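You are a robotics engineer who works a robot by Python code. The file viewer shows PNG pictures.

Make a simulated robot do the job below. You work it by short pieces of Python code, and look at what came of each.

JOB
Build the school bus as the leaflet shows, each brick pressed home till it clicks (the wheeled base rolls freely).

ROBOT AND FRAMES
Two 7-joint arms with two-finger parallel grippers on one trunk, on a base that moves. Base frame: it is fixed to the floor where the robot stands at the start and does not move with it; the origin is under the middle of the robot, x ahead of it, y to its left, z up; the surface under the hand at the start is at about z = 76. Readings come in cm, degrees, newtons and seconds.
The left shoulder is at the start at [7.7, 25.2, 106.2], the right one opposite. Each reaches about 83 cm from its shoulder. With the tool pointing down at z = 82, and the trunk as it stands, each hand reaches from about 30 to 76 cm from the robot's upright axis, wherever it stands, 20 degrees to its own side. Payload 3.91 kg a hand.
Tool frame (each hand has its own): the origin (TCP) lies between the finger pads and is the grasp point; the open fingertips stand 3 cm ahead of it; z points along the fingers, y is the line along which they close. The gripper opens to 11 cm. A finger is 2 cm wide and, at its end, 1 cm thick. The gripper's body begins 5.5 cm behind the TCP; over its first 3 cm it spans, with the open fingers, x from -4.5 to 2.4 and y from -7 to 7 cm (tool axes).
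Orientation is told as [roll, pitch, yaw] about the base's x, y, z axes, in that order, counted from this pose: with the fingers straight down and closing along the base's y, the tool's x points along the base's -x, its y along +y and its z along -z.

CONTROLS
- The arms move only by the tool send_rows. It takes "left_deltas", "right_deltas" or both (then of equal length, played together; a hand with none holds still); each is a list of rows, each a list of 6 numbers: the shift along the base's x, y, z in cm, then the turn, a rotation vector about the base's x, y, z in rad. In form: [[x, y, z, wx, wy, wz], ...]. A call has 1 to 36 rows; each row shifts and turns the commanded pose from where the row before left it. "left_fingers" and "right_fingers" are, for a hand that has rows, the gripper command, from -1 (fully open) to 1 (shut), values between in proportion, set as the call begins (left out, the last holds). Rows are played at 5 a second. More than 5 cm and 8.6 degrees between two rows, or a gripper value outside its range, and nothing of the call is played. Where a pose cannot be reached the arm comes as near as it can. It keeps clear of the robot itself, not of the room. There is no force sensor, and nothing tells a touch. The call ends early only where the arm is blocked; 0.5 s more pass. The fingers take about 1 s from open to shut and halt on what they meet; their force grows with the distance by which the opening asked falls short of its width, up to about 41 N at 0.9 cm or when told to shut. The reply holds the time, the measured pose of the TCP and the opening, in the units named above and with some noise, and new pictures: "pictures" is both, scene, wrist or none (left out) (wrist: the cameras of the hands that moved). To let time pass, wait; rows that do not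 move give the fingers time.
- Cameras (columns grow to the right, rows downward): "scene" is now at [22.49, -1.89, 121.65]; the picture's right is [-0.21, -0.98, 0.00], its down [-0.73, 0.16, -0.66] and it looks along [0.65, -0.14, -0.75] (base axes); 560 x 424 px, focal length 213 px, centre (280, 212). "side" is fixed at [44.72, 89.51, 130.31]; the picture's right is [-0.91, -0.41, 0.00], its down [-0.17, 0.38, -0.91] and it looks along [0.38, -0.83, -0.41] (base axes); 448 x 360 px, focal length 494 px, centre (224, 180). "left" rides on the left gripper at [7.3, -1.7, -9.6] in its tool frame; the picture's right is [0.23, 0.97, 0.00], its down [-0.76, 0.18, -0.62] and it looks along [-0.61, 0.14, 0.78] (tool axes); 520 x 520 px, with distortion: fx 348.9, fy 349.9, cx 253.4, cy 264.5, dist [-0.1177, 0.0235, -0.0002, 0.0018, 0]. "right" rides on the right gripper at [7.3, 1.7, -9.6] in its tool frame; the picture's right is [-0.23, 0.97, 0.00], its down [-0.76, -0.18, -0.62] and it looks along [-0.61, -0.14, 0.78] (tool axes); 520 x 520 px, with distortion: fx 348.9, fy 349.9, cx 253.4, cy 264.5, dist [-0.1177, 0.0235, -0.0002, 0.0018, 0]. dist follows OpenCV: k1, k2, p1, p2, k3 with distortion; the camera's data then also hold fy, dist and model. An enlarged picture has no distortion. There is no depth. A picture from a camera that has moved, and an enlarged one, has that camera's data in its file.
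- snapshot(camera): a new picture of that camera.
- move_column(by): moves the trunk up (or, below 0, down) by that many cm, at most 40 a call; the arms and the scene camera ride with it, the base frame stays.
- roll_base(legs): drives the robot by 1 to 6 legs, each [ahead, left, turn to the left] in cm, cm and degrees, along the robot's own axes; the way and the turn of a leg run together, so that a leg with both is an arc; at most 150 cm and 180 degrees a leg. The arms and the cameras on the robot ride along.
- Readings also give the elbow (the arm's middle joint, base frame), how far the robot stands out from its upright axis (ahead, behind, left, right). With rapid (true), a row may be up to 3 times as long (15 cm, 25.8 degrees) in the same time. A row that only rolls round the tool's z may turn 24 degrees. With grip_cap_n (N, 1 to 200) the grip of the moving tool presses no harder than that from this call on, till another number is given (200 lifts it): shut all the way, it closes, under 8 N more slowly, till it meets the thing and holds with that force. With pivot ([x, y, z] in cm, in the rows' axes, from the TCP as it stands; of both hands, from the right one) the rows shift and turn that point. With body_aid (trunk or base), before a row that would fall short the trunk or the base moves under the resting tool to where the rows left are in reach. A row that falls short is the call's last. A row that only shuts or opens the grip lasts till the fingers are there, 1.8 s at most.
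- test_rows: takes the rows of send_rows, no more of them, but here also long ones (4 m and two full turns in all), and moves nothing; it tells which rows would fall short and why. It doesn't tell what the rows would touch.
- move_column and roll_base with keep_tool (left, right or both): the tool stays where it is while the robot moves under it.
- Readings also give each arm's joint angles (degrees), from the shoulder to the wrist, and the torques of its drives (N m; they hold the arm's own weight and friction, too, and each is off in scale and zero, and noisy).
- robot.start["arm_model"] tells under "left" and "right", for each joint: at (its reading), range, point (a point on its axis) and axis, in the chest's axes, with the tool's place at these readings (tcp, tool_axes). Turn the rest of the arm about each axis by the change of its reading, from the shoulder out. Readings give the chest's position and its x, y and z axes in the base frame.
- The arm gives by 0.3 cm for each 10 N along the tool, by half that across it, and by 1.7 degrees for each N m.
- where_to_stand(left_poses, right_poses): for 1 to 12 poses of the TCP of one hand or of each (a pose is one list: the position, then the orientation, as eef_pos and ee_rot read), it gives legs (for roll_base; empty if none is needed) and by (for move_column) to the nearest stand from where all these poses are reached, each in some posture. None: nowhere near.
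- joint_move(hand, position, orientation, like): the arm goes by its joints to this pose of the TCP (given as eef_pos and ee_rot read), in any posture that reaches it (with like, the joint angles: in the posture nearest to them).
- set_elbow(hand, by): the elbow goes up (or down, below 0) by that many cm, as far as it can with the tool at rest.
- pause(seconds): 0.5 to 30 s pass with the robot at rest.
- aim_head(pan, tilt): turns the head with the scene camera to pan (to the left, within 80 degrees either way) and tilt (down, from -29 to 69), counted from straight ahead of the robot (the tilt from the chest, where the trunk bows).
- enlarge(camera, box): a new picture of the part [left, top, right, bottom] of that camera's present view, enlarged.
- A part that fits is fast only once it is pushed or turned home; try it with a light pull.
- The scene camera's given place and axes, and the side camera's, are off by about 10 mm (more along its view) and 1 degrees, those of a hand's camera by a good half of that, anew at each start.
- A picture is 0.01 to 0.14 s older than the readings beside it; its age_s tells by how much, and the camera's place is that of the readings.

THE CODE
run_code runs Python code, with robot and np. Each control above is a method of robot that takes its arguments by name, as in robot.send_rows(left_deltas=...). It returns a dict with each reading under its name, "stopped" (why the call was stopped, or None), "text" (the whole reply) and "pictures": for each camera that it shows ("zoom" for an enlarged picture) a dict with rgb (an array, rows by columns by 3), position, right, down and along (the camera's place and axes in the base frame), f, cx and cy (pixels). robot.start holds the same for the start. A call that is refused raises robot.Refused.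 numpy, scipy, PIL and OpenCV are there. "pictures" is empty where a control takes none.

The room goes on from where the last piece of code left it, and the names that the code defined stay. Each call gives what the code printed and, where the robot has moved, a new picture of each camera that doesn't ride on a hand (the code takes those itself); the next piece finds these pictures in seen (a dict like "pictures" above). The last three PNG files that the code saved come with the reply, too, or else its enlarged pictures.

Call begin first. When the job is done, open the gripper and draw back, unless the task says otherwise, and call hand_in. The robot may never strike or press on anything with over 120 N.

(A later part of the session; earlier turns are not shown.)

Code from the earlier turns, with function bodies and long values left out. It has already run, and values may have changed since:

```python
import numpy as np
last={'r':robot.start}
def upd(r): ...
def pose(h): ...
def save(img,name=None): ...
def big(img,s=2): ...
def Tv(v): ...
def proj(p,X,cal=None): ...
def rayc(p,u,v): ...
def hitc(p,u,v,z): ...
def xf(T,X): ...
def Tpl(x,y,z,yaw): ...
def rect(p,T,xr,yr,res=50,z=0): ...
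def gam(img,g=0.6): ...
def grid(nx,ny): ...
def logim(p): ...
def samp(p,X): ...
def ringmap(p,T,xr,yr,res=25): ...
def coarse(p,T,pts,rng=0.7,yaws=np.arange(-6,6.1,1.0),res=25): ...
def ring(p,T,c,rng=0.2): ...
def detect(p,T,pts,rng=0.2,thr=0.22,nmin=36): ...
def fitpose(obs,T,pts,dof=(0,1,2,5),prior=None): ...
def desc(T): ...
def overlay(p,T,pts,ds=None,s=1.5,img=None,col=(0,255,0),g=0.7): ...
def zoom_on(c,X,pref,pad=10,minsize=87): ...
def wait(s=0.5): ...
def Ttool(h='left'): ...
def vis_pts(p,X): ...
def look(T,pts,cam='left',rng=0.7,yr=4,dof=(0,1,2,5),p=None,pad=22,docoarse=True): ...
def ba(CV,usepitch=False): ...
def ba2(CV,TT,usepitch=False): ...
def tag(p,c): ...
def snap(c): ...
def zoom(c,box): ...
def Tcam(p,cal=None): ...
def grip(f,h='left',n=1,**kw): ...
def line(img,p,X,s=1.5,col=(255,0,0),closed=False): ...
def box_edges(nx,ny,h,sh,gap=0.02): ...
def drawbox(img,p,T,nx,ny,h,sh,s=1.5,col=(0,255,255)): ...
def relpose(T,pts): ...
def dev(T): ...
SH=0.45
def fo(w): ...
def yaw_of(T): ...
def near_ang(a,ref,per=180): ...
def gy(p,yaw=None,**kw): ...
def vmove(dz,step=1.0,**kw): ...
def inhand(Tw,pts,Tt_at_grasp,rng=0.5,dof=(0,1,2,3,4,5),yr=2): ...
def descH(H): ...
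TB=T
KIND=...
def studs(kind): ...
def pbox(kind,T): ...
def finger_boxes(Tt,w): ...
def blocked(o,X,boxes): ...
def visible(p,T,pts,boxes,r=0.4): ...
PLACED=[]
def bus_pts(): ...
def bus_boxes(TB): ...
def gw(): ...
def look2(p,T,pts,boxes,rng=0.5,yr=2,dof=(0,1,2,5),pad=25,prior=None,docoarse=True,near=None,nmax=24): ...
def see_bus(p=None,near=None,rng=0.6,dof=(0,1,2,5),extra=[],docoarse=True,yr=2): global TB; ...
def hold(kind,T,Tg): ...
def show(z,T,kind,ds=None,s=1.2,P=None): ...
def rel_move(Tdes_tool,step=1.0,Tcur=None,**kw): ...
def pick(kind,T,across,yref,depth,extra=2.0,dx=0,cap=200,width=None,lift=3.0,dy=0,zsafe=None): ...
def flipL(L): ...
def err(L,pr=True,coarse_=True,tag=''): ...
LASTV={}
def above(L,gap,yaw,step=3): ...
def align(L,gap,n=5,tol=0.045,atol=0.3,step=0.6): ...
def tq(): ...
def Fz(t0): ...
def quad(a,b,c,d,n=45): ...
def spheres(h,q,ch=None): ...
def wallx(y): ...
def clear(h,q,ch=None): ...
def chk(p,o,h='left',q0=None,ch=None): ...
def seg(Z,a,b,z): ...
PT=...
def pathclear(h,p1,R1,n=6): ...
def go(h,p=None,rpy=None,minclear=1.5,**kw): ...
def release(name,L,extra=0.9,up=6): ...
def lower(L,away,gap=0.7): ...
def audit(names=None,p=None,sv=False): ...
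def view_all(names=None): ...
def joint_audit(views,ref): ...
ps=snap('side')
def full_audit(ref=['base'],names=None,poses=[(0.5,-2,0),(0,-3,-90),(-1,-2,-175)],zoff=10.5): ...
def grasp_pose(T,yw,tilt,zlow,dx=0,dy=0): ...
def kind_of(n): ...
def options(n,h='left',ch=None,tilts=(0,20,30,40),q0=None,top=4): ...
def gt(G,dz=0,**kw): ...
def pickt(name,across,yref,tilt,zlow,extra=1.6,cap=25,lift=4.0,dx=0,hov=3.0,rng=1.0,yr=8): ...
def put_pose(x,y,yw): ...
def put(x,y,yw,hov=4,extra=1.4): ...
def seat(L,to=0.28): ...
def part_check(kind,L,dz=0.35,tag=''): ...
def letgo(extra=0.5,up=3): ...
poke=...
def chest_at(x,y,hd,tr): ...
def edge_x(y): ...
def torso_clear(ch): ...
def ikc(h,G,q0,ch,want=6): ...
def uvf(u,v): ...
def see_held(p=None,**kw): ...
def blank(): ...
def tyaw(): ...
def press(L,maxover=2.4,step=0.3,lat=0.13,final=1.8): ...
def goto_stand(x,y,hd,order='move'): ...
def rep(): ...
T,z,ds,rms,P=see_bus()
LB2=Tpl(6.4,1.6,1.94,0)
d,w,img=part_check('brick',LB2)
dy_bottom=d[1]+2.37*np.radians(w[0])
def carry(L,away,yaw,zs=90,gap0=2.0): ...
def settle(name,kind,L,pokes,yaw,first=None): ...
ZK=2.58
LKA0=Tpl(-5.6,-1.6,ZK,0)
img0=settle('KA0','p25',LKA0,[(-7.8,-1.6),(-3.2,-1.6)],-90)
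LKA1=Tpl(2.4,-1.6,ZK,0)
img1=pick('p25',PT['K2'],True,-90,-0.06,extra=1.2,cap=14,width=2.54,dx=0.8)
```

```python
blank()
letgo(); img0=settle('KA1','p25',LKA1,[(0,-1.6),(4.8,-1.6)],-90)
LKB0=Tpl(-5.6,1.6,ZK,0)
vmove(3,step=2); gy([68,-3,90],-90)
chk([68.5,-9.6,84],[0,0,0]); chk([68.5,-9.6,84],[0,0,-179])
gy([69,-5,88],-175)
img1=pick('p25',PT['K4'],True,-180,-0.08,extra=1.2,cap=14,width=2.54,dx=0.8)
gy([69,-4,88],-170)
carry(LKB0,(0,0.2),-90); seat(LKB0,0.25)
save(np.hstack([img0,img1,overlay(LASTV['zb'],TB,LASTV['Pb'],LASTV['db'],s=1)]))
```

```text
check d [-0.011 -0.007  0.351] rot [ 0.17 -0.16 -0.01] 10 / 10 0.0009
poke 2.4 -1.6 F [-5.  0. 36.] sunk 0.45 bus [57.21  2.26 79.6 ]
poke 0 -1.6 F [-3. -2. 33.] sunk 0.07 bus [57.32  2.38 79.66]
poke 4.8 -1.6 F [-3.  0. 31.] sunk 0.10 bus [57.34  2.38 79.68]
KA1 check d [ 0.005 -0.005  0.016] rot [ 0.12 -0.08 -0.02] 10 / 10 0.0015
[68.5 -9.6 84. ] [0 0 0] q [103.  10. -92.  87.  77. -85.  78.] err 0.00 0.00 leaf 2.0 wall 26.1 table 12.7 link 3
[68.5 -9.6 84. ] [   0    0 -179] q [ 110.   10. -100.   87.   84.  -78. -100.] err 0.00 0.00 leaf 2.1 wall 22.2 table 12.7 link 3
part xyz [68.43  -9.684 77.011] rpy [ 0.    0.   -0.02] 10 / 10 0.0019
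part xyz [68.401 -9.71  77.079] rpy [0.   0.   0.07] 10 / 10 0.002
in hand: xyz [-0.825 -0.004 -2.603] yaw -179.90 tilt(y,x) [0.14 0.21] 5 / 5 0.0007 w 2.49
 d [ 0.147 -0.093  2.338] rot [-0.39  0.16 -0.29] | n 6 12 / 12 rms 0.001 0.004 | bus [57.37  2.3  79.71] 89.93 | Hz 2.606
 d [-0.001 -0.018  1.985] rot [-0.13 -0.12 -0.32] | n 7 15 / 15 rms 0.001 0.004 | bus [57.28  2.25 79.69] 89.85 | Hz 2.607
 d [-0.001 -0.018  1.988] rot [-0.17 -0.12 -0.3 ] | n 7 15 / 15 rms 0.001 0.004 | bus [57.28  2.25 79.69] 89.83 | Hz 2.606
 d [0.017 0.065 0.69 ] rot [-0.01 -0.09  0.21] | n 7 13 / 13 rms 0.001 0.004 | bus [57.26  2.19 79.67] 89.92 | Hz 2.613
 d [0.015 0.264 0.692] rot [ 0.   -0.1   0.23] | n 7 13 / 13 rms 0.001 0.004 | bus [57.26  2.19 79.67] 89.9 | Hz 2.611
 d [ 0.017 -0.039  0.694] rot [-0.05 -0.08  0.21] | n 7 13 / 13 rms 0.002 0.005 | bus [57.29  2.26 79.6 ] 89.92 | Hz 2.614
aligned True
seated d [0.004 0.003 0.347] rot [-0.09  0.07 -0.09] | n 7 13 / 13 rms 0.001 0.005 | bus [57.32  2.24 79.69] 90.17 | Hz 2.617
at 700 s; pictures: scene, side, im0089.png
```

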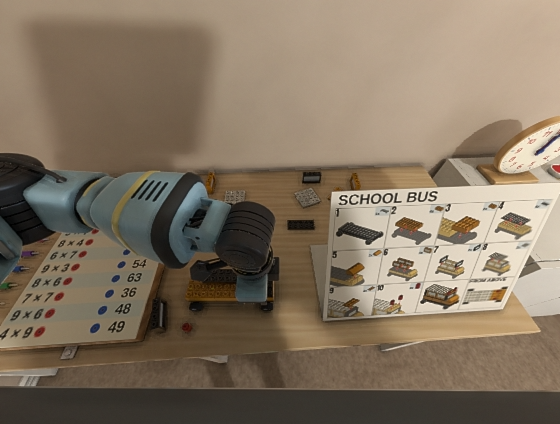

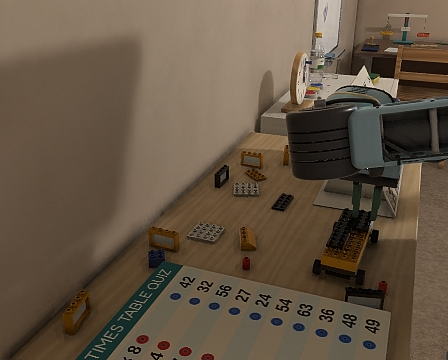

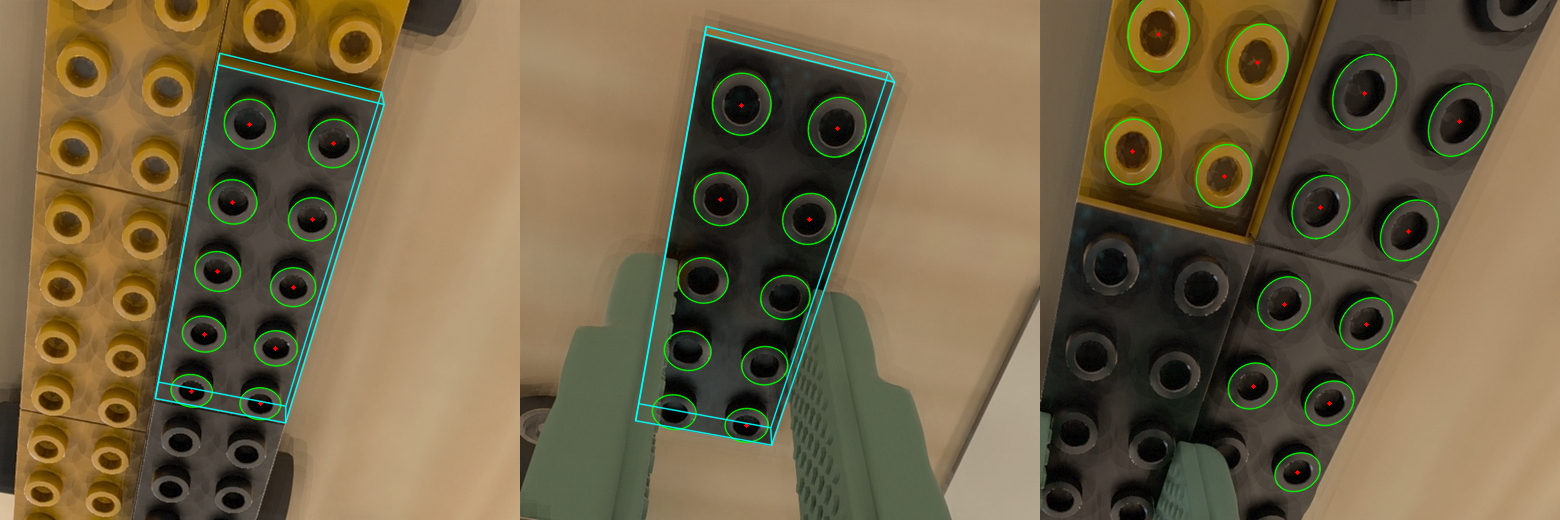

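```python
blank()
letgo(); img0=settle('KB0','p25',LKB0,[(-7.8,1.7),(-3.2,1.7)],-90)
LKB1=Tpl(2.4,1.6,ZK,0)
vmove(3,step=2); gy([72,-3,88],-90); gy([77,-8,86],-90)
chk([76.6,-15.8,84],[0,0,-90]); chk([76.6,-15.8,79.8],[0,0,-90])
img1=pick('p25',PT['K3'],True,-90,-0.08,extra=1.2,cap=14,width=2.54,dx=0.8); rep()
gy([77,-6,86],-90)
carry(LKB1,(0.2,0.2),-90); seat(LKB1,0.25)
save(np.hstack([img0,img1,overlay(LASTV['zb'],TB,LASTV['Pb'],LASTV['db'],s=1)]))
```

```text
check d [-0.     0.003  0.353] rot [ 0.15 -0.02 -0.01] 10 / 10 0.0009
poke -5.6 1.6 F [-3. -2. 33.] sunk 0.37 bus [57.28  2.23 79.55]
poke -7.8 1.7 F [-2. -0. 35.] sunk 0.06 bus [57.32  2.18 79.67]
poke -3.2 1.7 F [-3.  1. 33.] sunk 0.03 bus [57.33  2.36 79.66]
KB0 check d [0.006 0.004 0.022] rot [-0.23 -0.09 -0.06] 10 / 10 0.0007
[ 76.6 -15.8  84. ] [  0   0 -90] q [106.  -9. -95.  50.  84. -81. -30.] err 0.00 0.00 leaf 3.7 wall 17.7 table 12.7 link 2
[ 76.6 -15.8  79.8] [  0   0 -90] q [102. -11. -97.  45.  83. -77. -33.] err 0.00 0.00 leaf 3.8 wall 17.7 table 8.5 link 2
part xyz [ 76.72  -15.085  77.157] rpy [  0.     0.   -89.66] 10 / 10 0.0014
part xyz [ 76.615 -14.97   77.11 ] rpy [  0.    0.  -89.6] 10 / 10 0.001
in hand: xyz [-0.748  0.004 -2.588] yaw -0.65 tilt(y,x) [0.17 0.6 ] 7 / 7 0.0006 w 2.51
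[76.76, -15.95, 82.64] [104.3, -9.2, -94.9, 48.5, 82.9, -79.9, -30.1] clear [ 3.5 17.7 11.4  2. ] elbow [58.42, 8.67, 107.13]
 d [ 0.078 -0.149  2.196] rot [-0.18 -0.09  0.05] | n 7 16 / 16 rms 0.001 0.003 | bus [57.29  2.35 79.68] 90.08 | Hz 2.579
 d [-0.026 -0.048  1.981] rot [-0.4  -0.06  0.04] | n 7 15 / 15 rms 0.001 0.005 | bus [57.37  2.34 79.6 ] 90.09 | Hz 2.587
 d [-0.026 -0.047  1.976] rot [-0.4  -0.04  0.03] | n 7 14 / 14 rms 0.001 0.005 | bus [57.37  2.34 79.6 ] 90.1 | Hz 2.589
 d [-0.004 -0.002  0.728] rot [-0.4  -0.01  0.06] | n 7 16 / 16 rms 0.001 0.004 | bus [57.37  2.25 79.58] 90.08 | Hz 2.592
 d [0.192 0.196 0.721] rot [-0.41 -0.02  0.06] | n 7 15 / 15 rms 0.001 0.004 | bus [57.37  2.25 79.58] 90.09 | Hz 2.593
 d [-0.053  0.047  0.722] rot [0.07 0.09 0.02] | n 7 16 / 16 rms 0.001 0.004 | bus [57.26  2.38 79.57] 90.12 | Hz 2.592
aligned True
seated d [-0.001 -0.009  0.375] rot [-0.08  0.08 -0.02] | n 7 15 / 15 rms 0.001 0.003 | bus [57.26  2.24 79.63] 90.27 | Hz 2.59
at 750 s; pictures: scene, side, im0091.png
```

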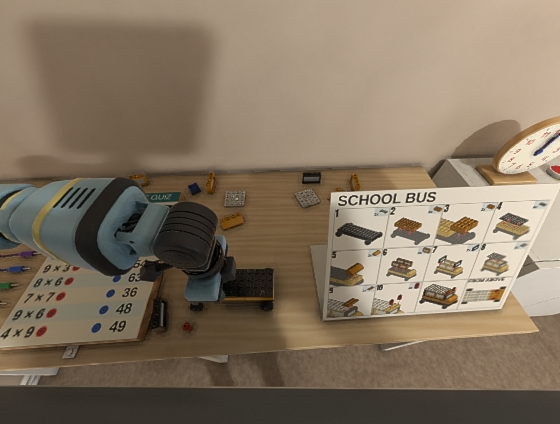

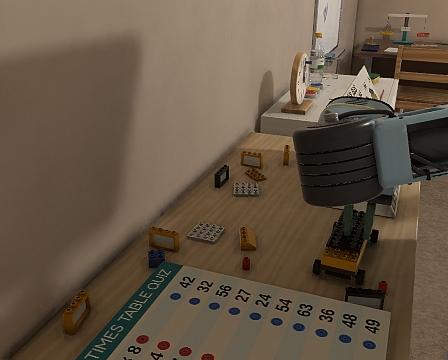

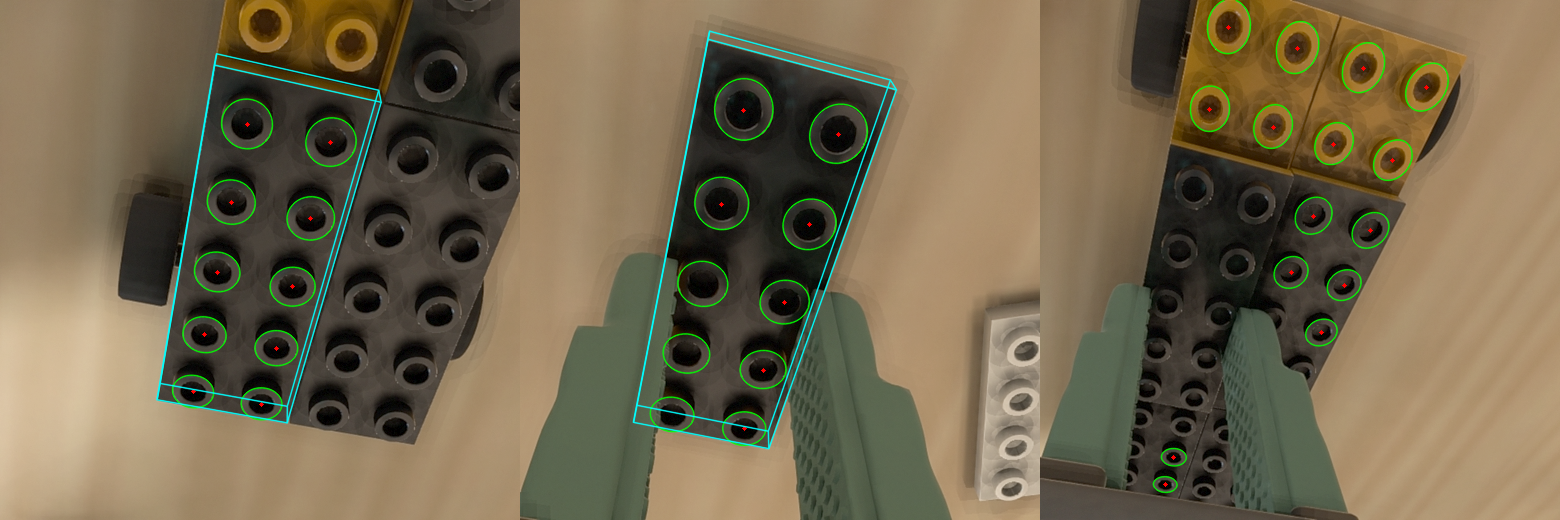

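```python
blank()
letgo(); img0=settle('KB1','p25',LKB1,[(0,1.7),(4.8,1.7)],-90)
vmove(2,step=2); full_audit(ref=['A2','B2'],poses=[(0.5,2,0),(0,3,-90),(-1,2,-175)],zoff=12.5)
gy([66,4,91],-90); gy([72,4,90],0)
PT['SL']=PT['SL']@Tpl(0,-0.8,0,0)
img1=pick('slope',PT['SL'],False,20,1.65,extra=1.6,dx=0.1)
save(np.hstack([img0,img1]))
```

```text
check d [-0.006  0.005  0.374] rot [-0.54 -0.12  0.06] 10 / 10 0.0009
poke 2.4 1.6 F [-5.  1. 39.] sunk 0.47 bus [57.37  2.34 79.57]
poke 0 1.7 F [-2.  1. 29.] sunk 0.15 bus [57.29  2.27 79.68]
poke 4.8 1.7 F [-3.  2. 35.] sunk 0.27 bus [57.36  2.25 79.73]
KB1 check d [-0.003 -0.003  0.002] rot [-0.14  0.07  0.01] 10 / 10 0.0012
rms 0.0050
KA0 d [-0.011  0.     0.049] rot [-0.33  0.17 -0.02] corner z [0.07  0.052 0.047 0.028]
KA1 d [-0.009  0.005  0.038] rot [-0.36  0.11 -0.04] corner z [0.056 0.036 0.041 0.021]
KB0 d [-0.009  0.009  0.026] rot [-0.55  0.17 -0.01] corner z [ 0.053  0.022  0.03  -0.001]
KB1 d [-0.005  0.007  0.011] rot [-0.53  0.11 -0.03] corner z [ 0.033  0.004  0.017 -0.012]
part xyz [77.47   5.5   78.438] rpy [  0.     0.   -64.47] 4 / 4 0.001
part xyz [77.446  5.555 78.408] rpy [  0.     0.   -64.49] 4 / 4 0.0017
in hand: xyz [-0.118  0.005 -0.927] yaw -90.04 tilt(y,x) [ 0.01 -0.19] 4 / 4 0.0003 w 6.27
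at 803 s; pictures: scene, side, im0093.png
```

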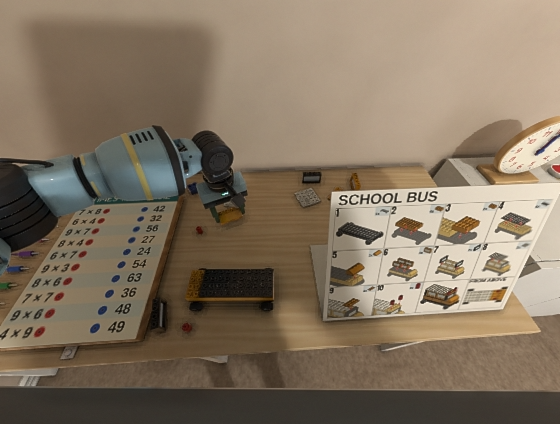

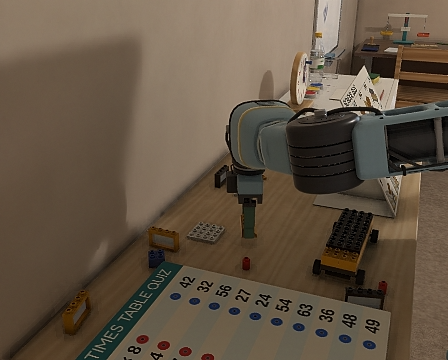

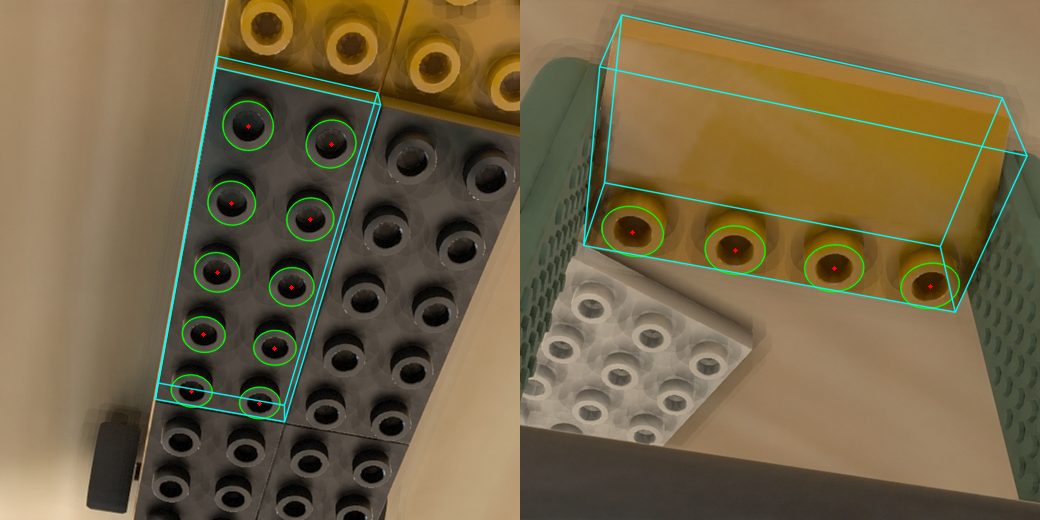

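```python
blank()
LSL=Tpl(8.0,0,3.86,90)
gy([70,6,90],-40)
carry(LSL,(0.2,0),-90); assert np.allclose(LASTV['L'],LSL)
img0=overlay(LASTV['zb'],TB,LASTV['Pb'],LASTV['db'],s=1)
ok=press(LSL); print(ok)
p=snap('left'); save(np.hstack([img0,p['rgb']]))
```

```text
d [-0.063 -0.042  2.401] rot [-0.15 -0.02  0.15] | n 4 12 / 12 rms 0.0 0.002 | bus [57.38  2.16 79.71] 90.21 | Hz 0.941
 d [-0.059 -0.05   1.995] rot [ 0.03 -0.02  0.06] | n 4 8 / 8 rms 0.0 0.001 | bus [57.42  2.2  79.61] 90.24 | Hz 0.942
 d [-0.067 -0.049  1.985] rot [-0.04 -0.02  0.08] | n 4 8 / 8 rms 0.0 0.001 | bus [57.42  2.21 79.62] 90.24 | Hz 0.945
 d [0.013 0.029 0.633] rot [-0.02 -0.02  0.08] | n 4 8 / 8 rms 0.0 0.002 | bus [57.32  2.17 79.67] 90.19 | Hz 0.942
 d [0.213 0.031 0.633] rot [-0.11 -0.02  0.14] | n 4 8 / 8 rms 0.0 0.002 | bus [57.32  2.17 79.67] 90.18 | Hz 0.943
 d [0.01  0.027 0.74 ] rot [-0.03 -0.02  0.05] | n 4 8 / 8 rms 0.0 0.002 | bus [57.45  2.22 79.63] 90.21 | Hz 0.941
aligned True
  cmd 0.15 d [-0.029  0.001  0.292] rot [-0.2  -0.02  0.24] F [0. 2. 4.] slip -0.00 bus [57.33  2.28 79.73] True
  cmd -0.15 d [-0.031  0.004  0.249] rot [-0.19  0.08  0.21] F [ 0. -1.  8.] slip -0.00 bus [57.33  2.27 79.74] True
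  cmd -0.45 d [-0.027  0.003  0.233] rot [-0.19  0.08  0.18] F [-2.  1. 15.] slip -0.00 bus [57.32  2.33 79.74] True
  cmd -0.75 d [-0.035  0.005 -0.045] rot [-0.2  -0.02  0.25] F [-1.  2. 16.] slip -0.00 bus [57.4   2.21 79.57] True
  cmd -1.35 d [-0.034  0.003 -0.051] rot [-0.22 -0.02  0.24] F [-4. -0. 25.] slip -0.00 bus [57.35  2.06 79.58] True
  cmd -1.85 d [-0.036  0.003 -0.05 ] rot [-0.25 -0.02  0.25] F [-3. -1. 35.] slip -0.00 bus [57.32  2.03 79.58] True
unloaded d [-0.031  0.004 -0.042] rot [-0.14 -0.02  0.18] | n 4 8 / 8 rms 0.0 0.001 | bus [57.29  2.29 79.69] 90.0 | Hz 0.938
True
at 821 s; pictures: scene, side, im0095.png
```

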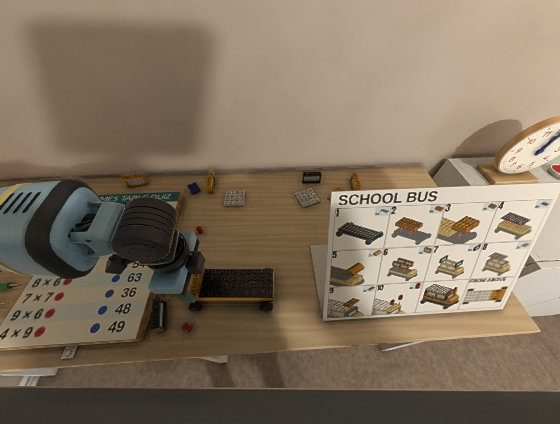

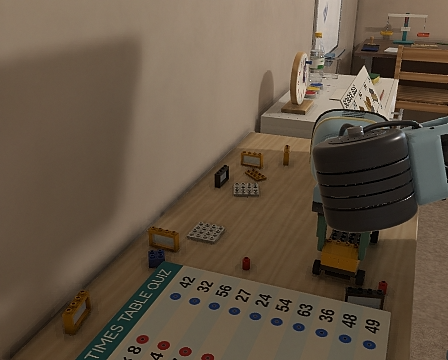

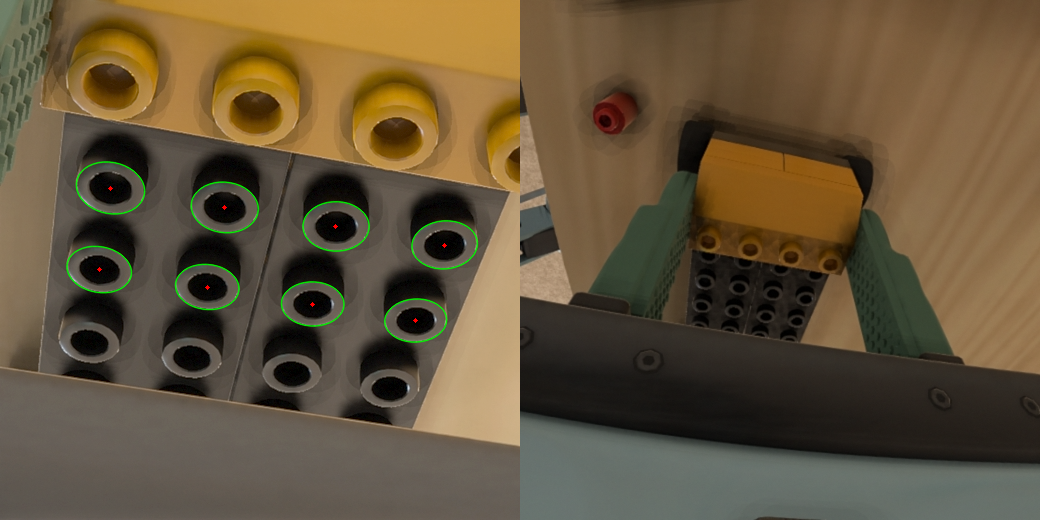

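```python
blank()
release('SL',LSL,up=4)
poke(7.3,-1.6,3.86,yaw=-90); poke(7.3,1.6,3.86); vmove(3,step=1.5)
full_audit(ref=['KA0','KA1','KB0','KB1'],poses=[(0.5,3,0),(0,6,-90),(-1,3,-175)],zoff=13)
gy([64,10,92],-90); gy([72,14,92],-20)
ps=snap('side'); z=zoom_on('side',xf(TB,[[10,4,-3],[4,-4,4]]),ps,pad=12,minsize=75); img=big(z['rgb'],1.5)
goto_stand(26,-7,0)
for n in['WY1','WY2']: options(n,top=4)
save(img)
```

```text
poke 7.3 -1.6 F [-3. -1. 33.] sunk -0.02 bus [57.45  2.33 79.63]
Traceback (most recent call last):
  File "code80", line 4, in <module>
    poke(7.3,-1.6,3.86,yaw=-90); poke(7.3,1.6,3.86); vmove(3,step=1.5)
                                 ~~~~^^^^^^^^^^^^^^
  File "code57", line 21, in poke
    if rms>0.05 or len(ds)<3: raise Exception('bus not seen')
                              ^^^^^^^^^^^^^^^^^^^^^^^^^^^^^^^
Exception: bus not seen
at 834 s; pictures: scene, side
```

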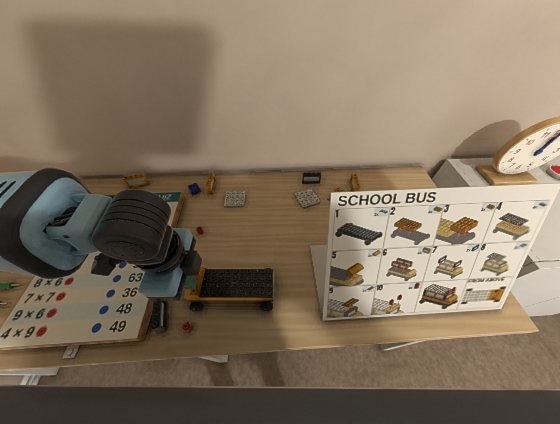

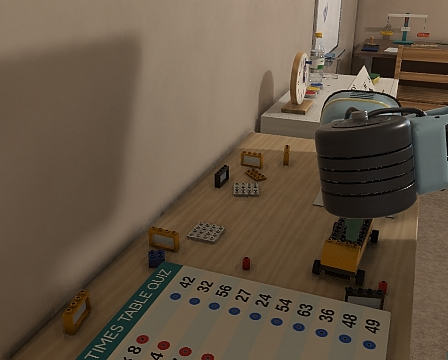

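```python
blank()
vmove(2); grip(fo(9)); wait(); T,z,ds,rms,P=see_bus(); print(desc(T),len(ds),len(P),rms); assert rms<0.02 and len(ds)>8
poke(7.3,1.6,3.86,relook=False); vmove(3,step=1.5)
full_audit(ref=['KA0','KA1','KB0','KB1'],poses=[(0.5,3,0),(0,6,-90),(-1,3,-175)],zoff=13)
gy([64,10,92],-90); gy([72,14,92],-20)
ps=snap('side'); z=zoom_on('side',xf(TB,[[10,4,-3],[4,-4,4]]),ps,pad=12,minsize=75); img=big(z['rgb'],1.5)
goto_stand(26,-7,0)
for n in['WY1','WY2']: options(n,top=4)
save(img)
```

```text
xyz [57.249  2.267 79.776] rpy [ 0.    0.   90.01] 28 28 0.004346552437082501
poke 7.3 1.6 F [-3.  2. 33.] sunk 0.15 bus [57.25  2.27 79.78]
rms 0.0034
SL d [ 0.008 -0.005  0.006] rot [ 0.29 -0.08 -0.11] corner z [-0.007  0.009  0.002  0.018]
robot [26.19, -7.04, -0.4] chest [30.69, -7.09, 114.94]
left [71.96, 13.93, 92.25] [0.2, 0.1, -20.6] w 10.97 q [115.1, 48.5, -93.3, 114.5, 87.3, -86.6, 46.0] t 863.1
torso [19.  12.9] arm [24.2 21.4 20.9  4. ] [57.01, 40.76, 113.32]
WY1 3.0 ends 14 -30 [102.  50. -99.  62.  71. -42.  38.] [44.1  4.6  6.   0. ]
WY1 2.5 ends 14 -20 [101.  44. -93.  49.  83. -53.  23.] [43.6  2.5  7.7  0. ]
WY1 2.1 ends -166 30 [ 102.   50.  -99.   62.   71.  -42. -142.] [44.1  2.1  6.5  0. ]
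WY1 1.9 ends -166 40 [ 101.   54. -102.   71.   52.  -34. -122.] [44.5  4.9  4.9  0. ]
WY2 4.7 across 1 -20 [104.  31. -99.  73.  68. -59.  52.] [30.5  5.7  7.7  3. ]
WY2 3.5 across -179 30 [ 102.   35. -100.   82.   52.  -54. -116.] [29.6  4.9  6.5  3. ]
WY2 3.0 across 1 -30 [ 102.   35. -100.   82.   52.  -54.   64.] [29.6  7.9  6.   3. ]
WY2 2.1 across -179 20 [ 104.   31.  -99.   73.   68.  -59. -128.] [30.5  2.1  7.7  3. ]
at 863 s; pictures: scene, side, im0098.png
```

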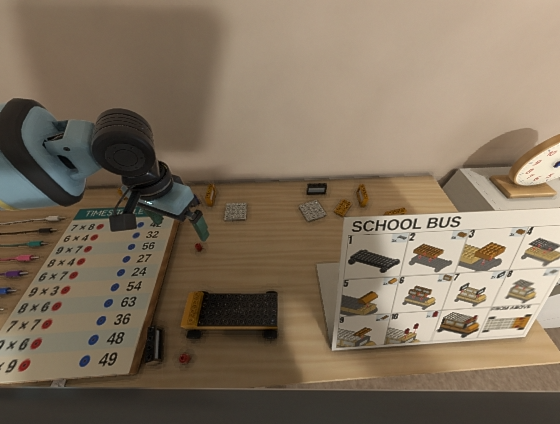

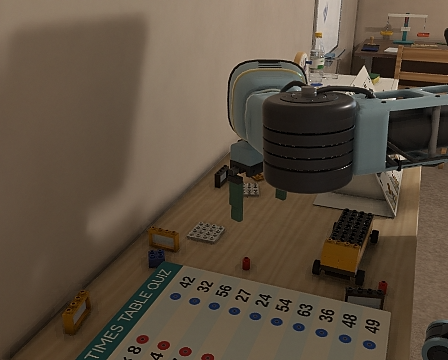

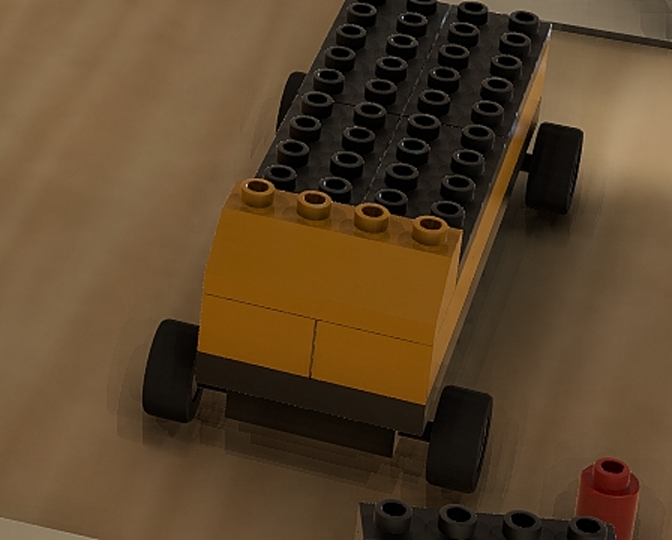

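```python
blank()
go('left',[84,14,90],[0,-20,0])
img1=pickt('WY2',True,0,-20,0.25,dx=0.5,hov=2.5,lift=6,extra=1.6,cap=20); rep()
go('left',[78,9,87],[0,-20,-50])
img2=put(69,7,-90); rep()
save(np.hstack([img1,img2]))
```

```text
part xyz [92.571 14.456 80.329] rpy [0.   0.   0.69] 4 / 4 0.0022
part xyz [92.456 14.469 80.397] rpy [0.   0.   0.64] 4 / 4 0.0008
held xyz [92.299 14.536 86.554] rpy [0.   0.3  0.74] 2 / 2 0.0 w 1.5
[92.09, 14.57, 85.46] [106.6, 32.8, -92.7, 75.8, 68.8, -66.6, 49.1] clear [30.2  5.2 13.5  3. ] elbow [61.83, 33.26, 108.93]
put xyz [69.031  6.935 80.254] rpy [  0.     0.   -89.98] 4 / 4 0.0006
[68.96, 7.38, 87.1] [108.1, 49.6, -96.9, 118.9, 86.2, -62.7, -21.6] clear [22.1 23.9 15.3  4. ] elbow [56.02, 41.16, 110.4]
at 884 s; pictures: scene, side, im0100.png
```

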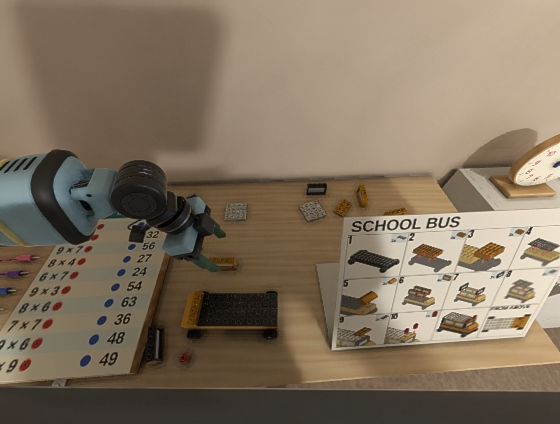

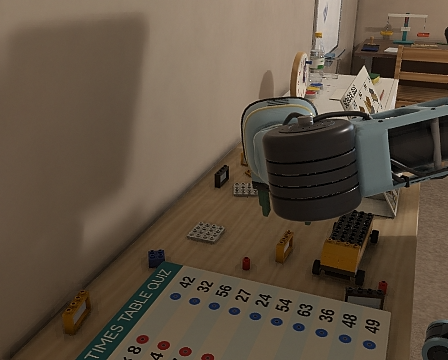

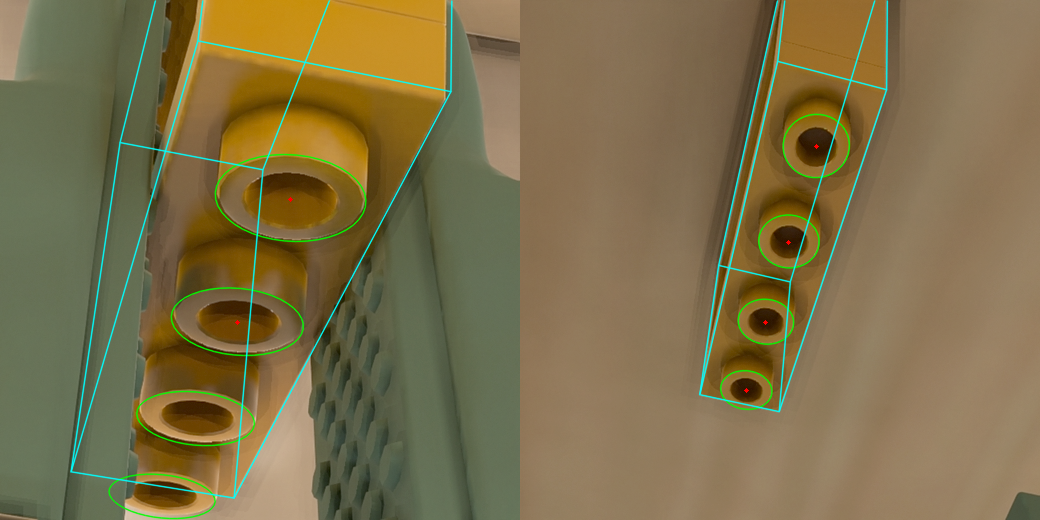

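```python
blank()
vmove(2); go('left',[76,22,90],[0,-25,-30]); go('left',[86,38,89],[0,-30,14]); wait(); rep()
p=snap('left'); T,z,ds,rms,P=look2(p,PT['WY1']@Tpl(0,0,0,0),studs('win'),[],rng=1.8,yr=10,pad=45,dof=(0,1,5)); print(desc(T),len(ds),rms)
assert len(ds)==4 and rms<0.02; PT['WY1']=T
save(np.hstack([p['rgb'],show(z,T,'win',ds,s=1)]))
```

```text
[86.16, 38.04, 88.96] [109.1, 66.0, -94.5, 93.4, 62.7, -58.2, 51.2] clear [45.4 11.6 15.5  0. ] elbow [49.0, 47.33, 111.42]
xyz [93.534 40.381 80.34 ] rpy [  0.     0.   -76.33] 4 0.0011754942285971967
at 890 s; pictures: scene, side, im0102.png
```

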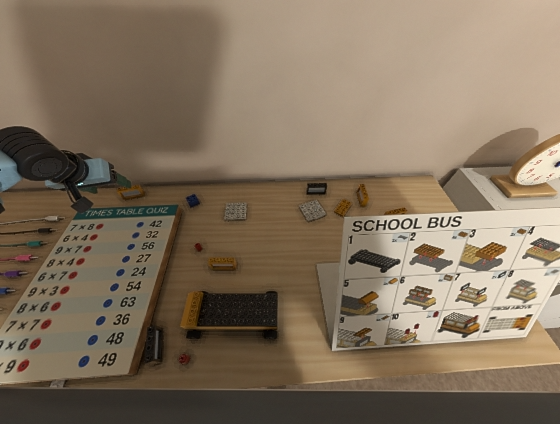

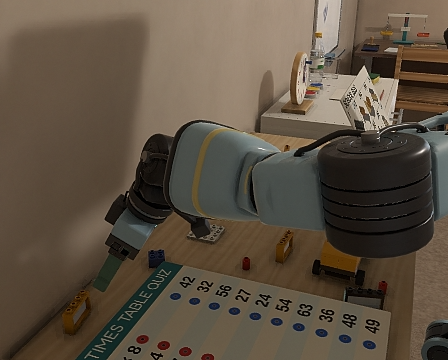

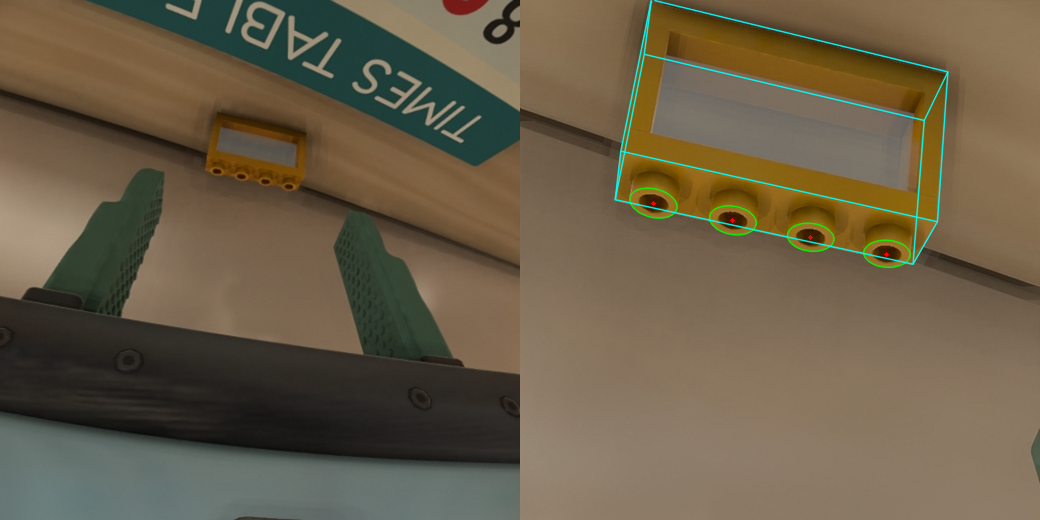

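```python
blank()
img1=pickt('WY1',False,14,-23,1.6,dx=0.3,hov=2.0,lift=6.5,extra=1.6,cap=20,rng=0.6,yr=3); rep()
go('left',[82,24,87.5],[0,-23,0])
img2=put(82,14,0); rep()
save(np.hstack([img1,img2]))
```

```text
part xyz [93.386 40.265 80.259] rpy [  0.     0.   -76.33] 4 / 4 0.0005
part xyz [93.569 40.224 80.298] rpy [  0.     0.   -76.34] 4 / 4 0.0008
held xyz [93.422 40.196 86.758] rpy [  0.1    0.   -76.37] 4 / 4 0.0008 w 6.26
[92.78, 40.04, 87.32] [107.4, 51.7, -91.5, 64.3, 76.8, -59.5, 31.1] clear [44.4  3.7 15.4  0. ] elbow [55.46, 42.19, 110.25]
put xyz [81.918 13.764 80.279] rpy [  0.     0.   -90.05] 4 / 4 0.0005
[81.31, 13.89, 88.7] [109.6, 46.2, -94.8, 108.5, 61.3, -72.9, 68.1] clear [26.1 16.4 16.8  3. ] elbow [57.67, 39.89, 110.9]
at 907 s; pictures: scene, side, im0104.png
```

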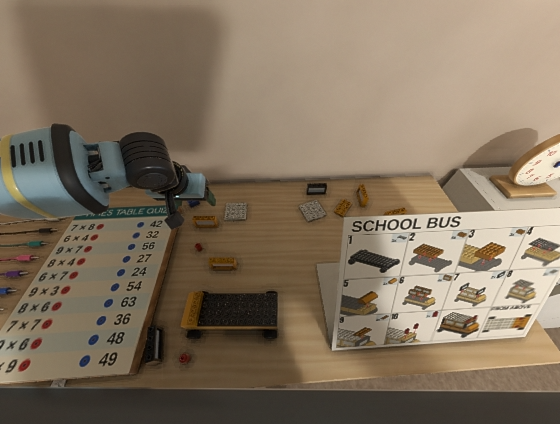

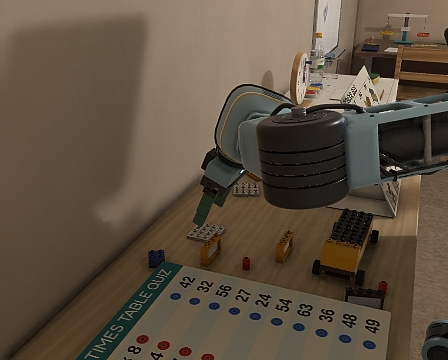

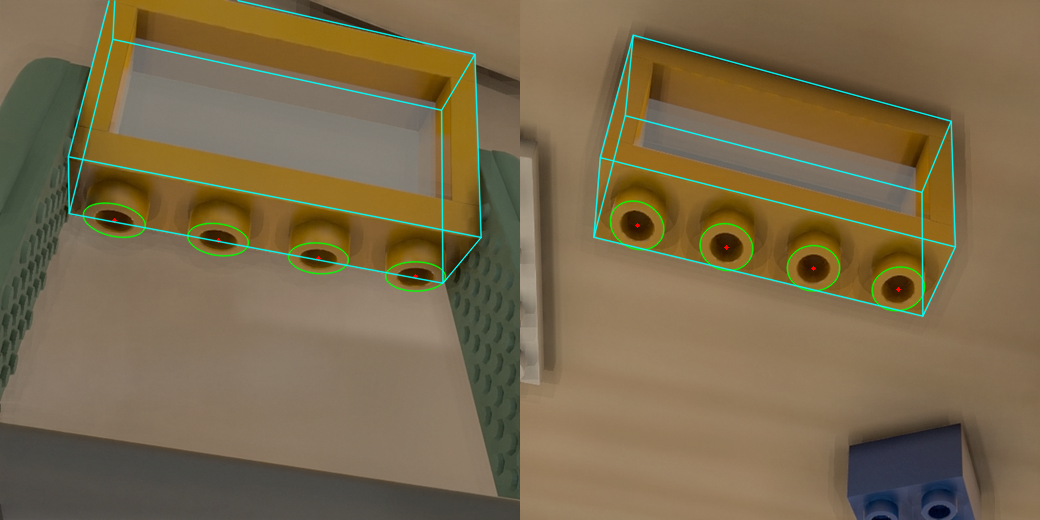

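```python
blank()
vmove(2); gy([76,2,92],-90,fingers=fo(7.5))
goto_stand(26,-25,-28); upd(robot.aim_head(pan=20,tilt=45))
go('left',[84,-15,89],[0,-15,-85]); go('left',[83,-30,88],[0,-15,-78]); rep()
if last['r']['left_elbow'][2]<114: upd(robot.set_elbow(hand='left',by=3)); rep()
img1=pickt('WY4',True,-74,-15,0.25,dx=0.3,hov=2.5,lift=6,extra=1.6,cap=20); rep()
go('left',[82,-18,87],[0,-15,-85]); go('left',[77,2,87],[0,-15,-90]); rep()
img2=put(74.5,5.5,-90); rep()
save(np.hstack([img1,img2]))
```

```text
robot [25.51, -24.75, -0.5] chest [30.6, -25.05, 114.71]
robot [26.16, -24.84, -28.0] chest [30.17, -27.16, 114.31]
left [75.74, 2.2, 91.95] [0.2, -0.1, -90.2] w 7.5 q [116.3, 101.9, -94.0, 128.3, 87.1, -85.9, -35.9] t 919.0
torso [13.4  7.1] arm [16.  17.5 20.7  4. ] [55.63, 25.35, 113.34]
[83.13, -30.0, 88.02] [112.4, 50.4, -97.3, 104.7, 83.0, -65.7, 5.3] clear [ 8.9 12.3 16.5  3. ] elbow [74.95, 4.34, 111.46]
[83.13, -30.02, 88.05] [120.2, 49.2, -108.2, 104.5, 86.7, -59.5, 5.7] clear [ 8.8 12.4 16.6  3. ] elbow [75.55, 3.6, 114.49]
part xyz [ 84.381 -41.901  80.301] rpy [  0.     0.   -74.06] 4 / 4 0.0011
part xyz [ 84.522 -41.794  80.276] rpy [  0.     0.   -74.02] 4 / 4 0.0018
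held xyz [ 84.632 -41.624  86.436] rpy [  0.    -0.3  -74.15] 2 / 2 0.0 w 1.52
[84.54, -41.2, 85.41] [114.5, 29.5, -105.9, 84.7, 87.3, -58.1, 10.3] clear [ 8.2 11.9 13.6  2. ] elbow [76.42, -7.67, 112.82]
[76.99, 1.96, 87.35] [117.9, 105.0, -105.2, 121.4, 93.3, -67.5, -48.2] clear [19.2 16.3 15.6  4. ] elbow [53.66, 26.11, 112.18]
put xyz [74.421  5.566 80.364] rpy [  0.     0.   -89.94] 4 / 4 0.0008
[74.49, 6.12, 87.16] [114.3, 112.4, -104.2, 121.9, 94.9, -66.6, -56.0] clear [21.8 18.6 15.4  4. ] elbow [49.47, 27.18, 113.5]
at 944 s; pictures: scene, side, im0106.png
```

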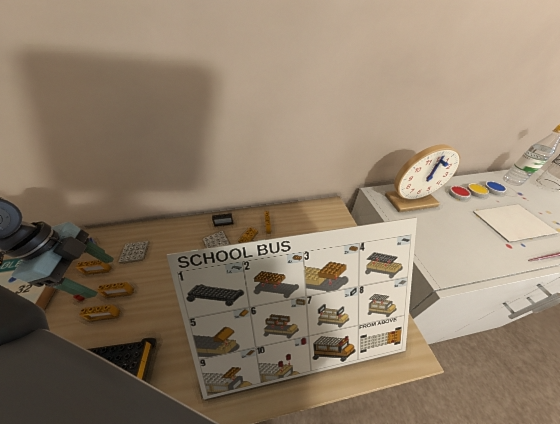

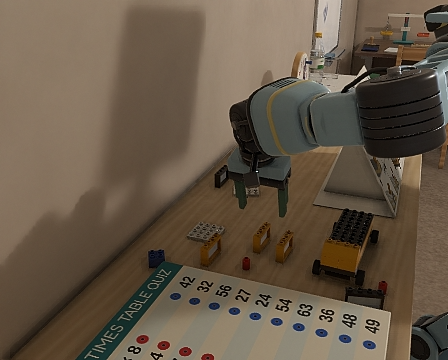

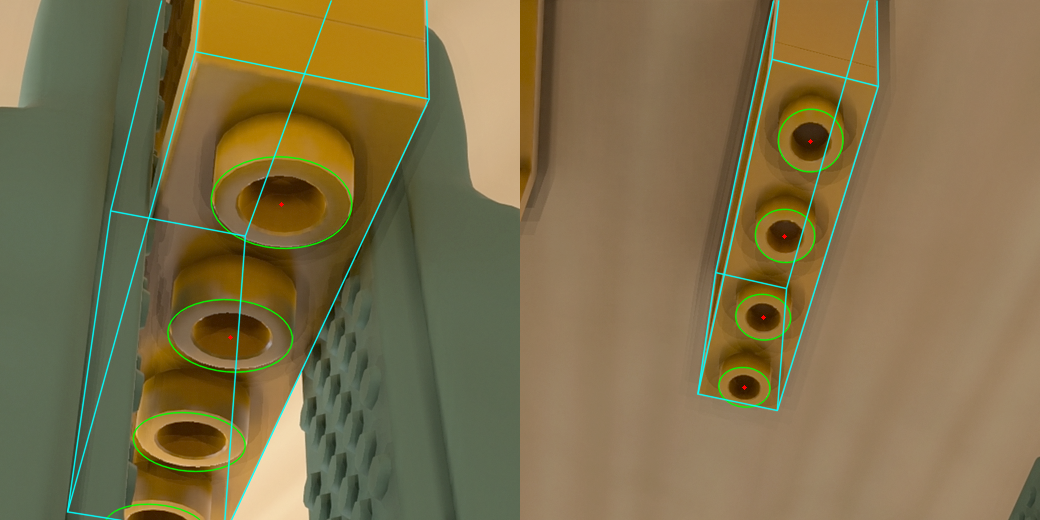

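```python
blank()
vmove(1); go('left',[84,-12,89],[0,-20,-45]); go('left',[88,-28,88],[0,-20,0]); rep()
img1=pickt('WY3',True,0,-20,0.25,dx=0.5,hov=2.5,lift=6,extra=1.6,cap=20); rep()
go('left',[85,-15,87],[0,-20,-40]); go('left',[80,1,87],[0,-20,-90]); rep()
img2=put(80,3,-90); rep()
vmove(1); go('left',[86,-12,89],[0,-23,-30]); go('left',[90,-19,88],[0,-23,2]); rep()
img3=pickt('WK1',False,2,-23,1.6,dx=0.3,hov=2.0,lift=6.5,extra=1.6,cap=20); rep()
go('left',[84,-10,88],[0,-23,-40]); go('left',[73,-3,87.5],[0,-23,-90]); rep()
img4=put(71,-3.5,-90); rep()
save(np.hstack([img2,img4]))
```

```text
[88.21, -28.04, 87.85] [114.6, 45.2, -101.8, 101.3, 65.7, -76.4, 89.1] clear [ 8.4 11.2 16.2  3. ] elbow [75.93, 1.4, 112.75]
part xyz [ 92.448 -34.425  80.291] rpy [ 0.    0.   -0.33] 4 / 4 0.0006
part xyz [ 92.336 -34.369  80.32 ] rpy [ 0.    0.   -0.38] 4 / 4 0.0004
held xyz [ 92.349 -34.339  86.313] rpy [ 0.09 -0.1  -0.26] 2 / 2 0.0 w 1.51
[91.68, -34.33, 85.5] [111.0, 33.0, -100.3, 83.5, 66.3, -73.3, 84.0] clear [ 8.7  8.1 13.8  2. ] elbow [76.65, -5.54, 110.64]
[79.97, 1.08, 86.85] [112.1, 100.1, -103.1, 113.7, 100.1, -61.2, -53.9] clear [20.9 13.3 15.1  4. ] elbow [56.01, 25.34, 113.69]
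put xyz [79.946  3.068 80.311] rpy [  0.     0.   -89.62] 4 / 4 0.0013
[79.96, 3.7, 87.37] [110.1, 103.7, -98.6, 112.7, 102.9, -63.6, -58.6] clear [22.6 13.3 15.6  0. ] elbow [54.5, 25.64, 113.62]
[90.02, -18.96, 88.12] [108.6, 59.9, -94.7, 108.2, 59.4, -76.8, 83.4] clear [ 9.7  9.4 16.1  2. ] elbow [72.78, 9.18, 110.96]
part xyz [ 95.185 -19.754  80.315] rpy [  0.     0.   -87.87] 4 / 4 0.0007
part xyz [ 95.162 -19.793  80.21 ] rpy [  0.     0.   -87.79] 4 / 4 0.0007
held xyz [ 95.13  -19.958  86.923] rpy [  0.2   -0.37 -88.06] 4 / 4 0.0016 w 6.31
[94.36, -19.98, 87.45] [107.8, 55.4, -94.3, 97.1, 60.7, -73.3, 78.2] clear [12.2  5.1 15.3  2. ] elbow [73.97, 6.99, 111.11]
[73.15, -2.92, 87.44] [101.8, 105.7, -95.1, 129.8, 97.1, -54.9, -44.5] clear [14.3 20.3 15.6  4. ] elbow [53.56, 26.08, 114.9]
put xyz [71.018 -3.306 80.381] rpy [   0.      0.   -179.98] 4 / 4 0.0007
[70.92, -2.53, 88.76] [100.8, 109.2, -95.8, 134.1, 95.3, -54.0, -43.0] clear [13.4 22.7 16.7  4. ] elbow [51.25, 26.8, 116.18]
at 993 s; pictures: scene, side, im0108.png
```

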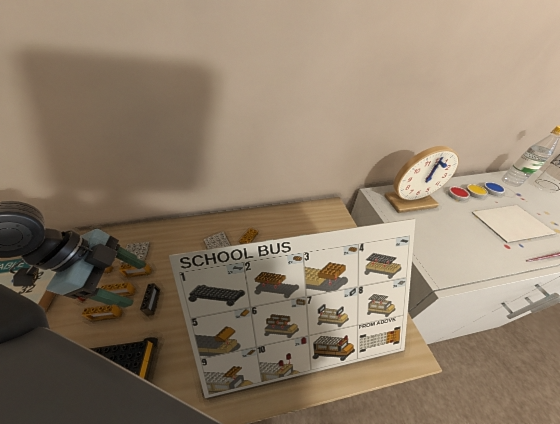

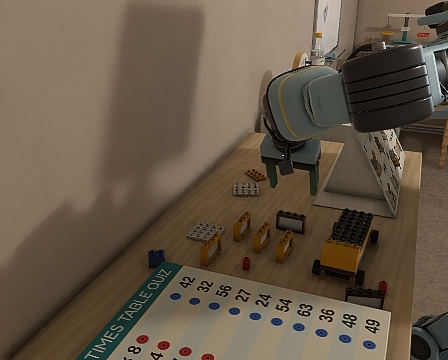

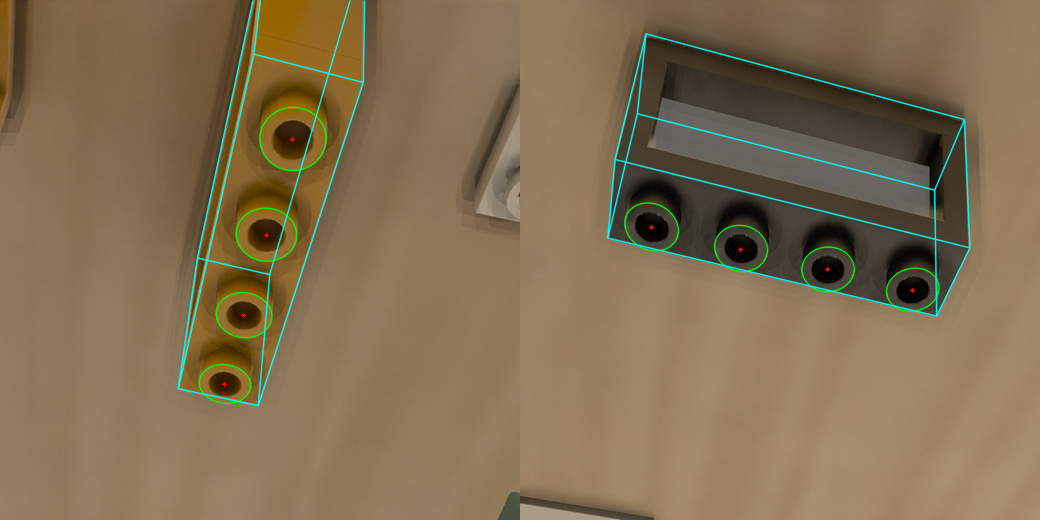

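```python
blank()
go('left',[80,-12,89],[0,0,-70]); 
img1=pickt('YP',True,-40,0,0.1,hov=3,lift=4,cap=20); rep()
go('left',[82,-12,85],[0,0,-80])
img2=put(81,-6.5,-90)
vmove(3)
img3=pickt('W2',True,-70,0,0.1,hov=3,lift=3,cap=20); rep()
img4=put(76,-13.2,-90,extra=1.1); rep()
gy([76,2,92],-90)
goto_stand(20.5,-8,0,order='turn'); upd(robot.aim_head(pan=0,tilt=52))
save(np.hstack([img2,img4]))
```

```text
part xyz [ 88.76  -27.743  77.15 ] rpy [  0.    0.  -36.6] 8 / 8 0.0012
part xyz [ 88.707 -27.661  77.206] rpy [  0.     0.   -36.51] 8 / 8 0.0008
held xyz [ 88.808 -27.711  81.121] rpy [ -0.1   -0.3  -36.66] 8 / 8 0.0019 w 3.12
[88.8, -27.69, 83.08] [101.7, 41.6, -88.4, 82.8, 80.1, -80.4, 33.0] clear [10.3  6.8 11.8  2. ] elbow [75.49, -0.5, 107.76]
put xyz [81.07  -6.641 77.132] rpy [  0.     0.   -89.99] 8 / 8 0.0012
part xyz [ 87.43  -17.844  77.186] rpy [  0.     0.   -67.19] 16 / 16 0.001
part xyz [ 87.491 -17.93   77.17 ] rpy [  0.     0.   -67.21] 16 / 16 0.0019
held xyz [ 87.554 -17.808  80.046] rpy [  0.     0.1  -67.35] 16 / 16 0.0041 w 6.29
[87.6, -17.9, 82.0] [99.6, 57.0, -89.8, 94.6, 79.7, -77.0, -0.8] clear [12.7  7.2 10.7  2. ] elbow [72.94, 8.32, 108.54]
put xyz [ 76.206 -13.364  76.963] rpy [  0.     0.   -89.82] 16 / 16 0.0016
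[76.26, -13.47, 83.57] [97.4, 71.7, -90.9, 123.2, 74.5, -77.7, -9.0] clear [ 3.8 18.1 12.4  3. ] elbow [68.86, 15.54, 109.99]
robot [26.3, -25.47, -0.1] chest [30.46, -25.13, 115.18]
robot [19.97, -7.78, -0.1] chest [24.68, -7.79, 115.31]
left [76.1, 1.75, 92.25] [-0.2, 0.3, -90.3] w 7.51 q [109.5, 21.4, -85.4, 81.8, 83.6, -91.6, -30.3] t 1038.1
torso [24.1 18.4] arm [15.6 17.2 21.   4. ] [58.63, 26.94, 110.7]
at 1039 s; pictures: scene, side, im0110.png
```

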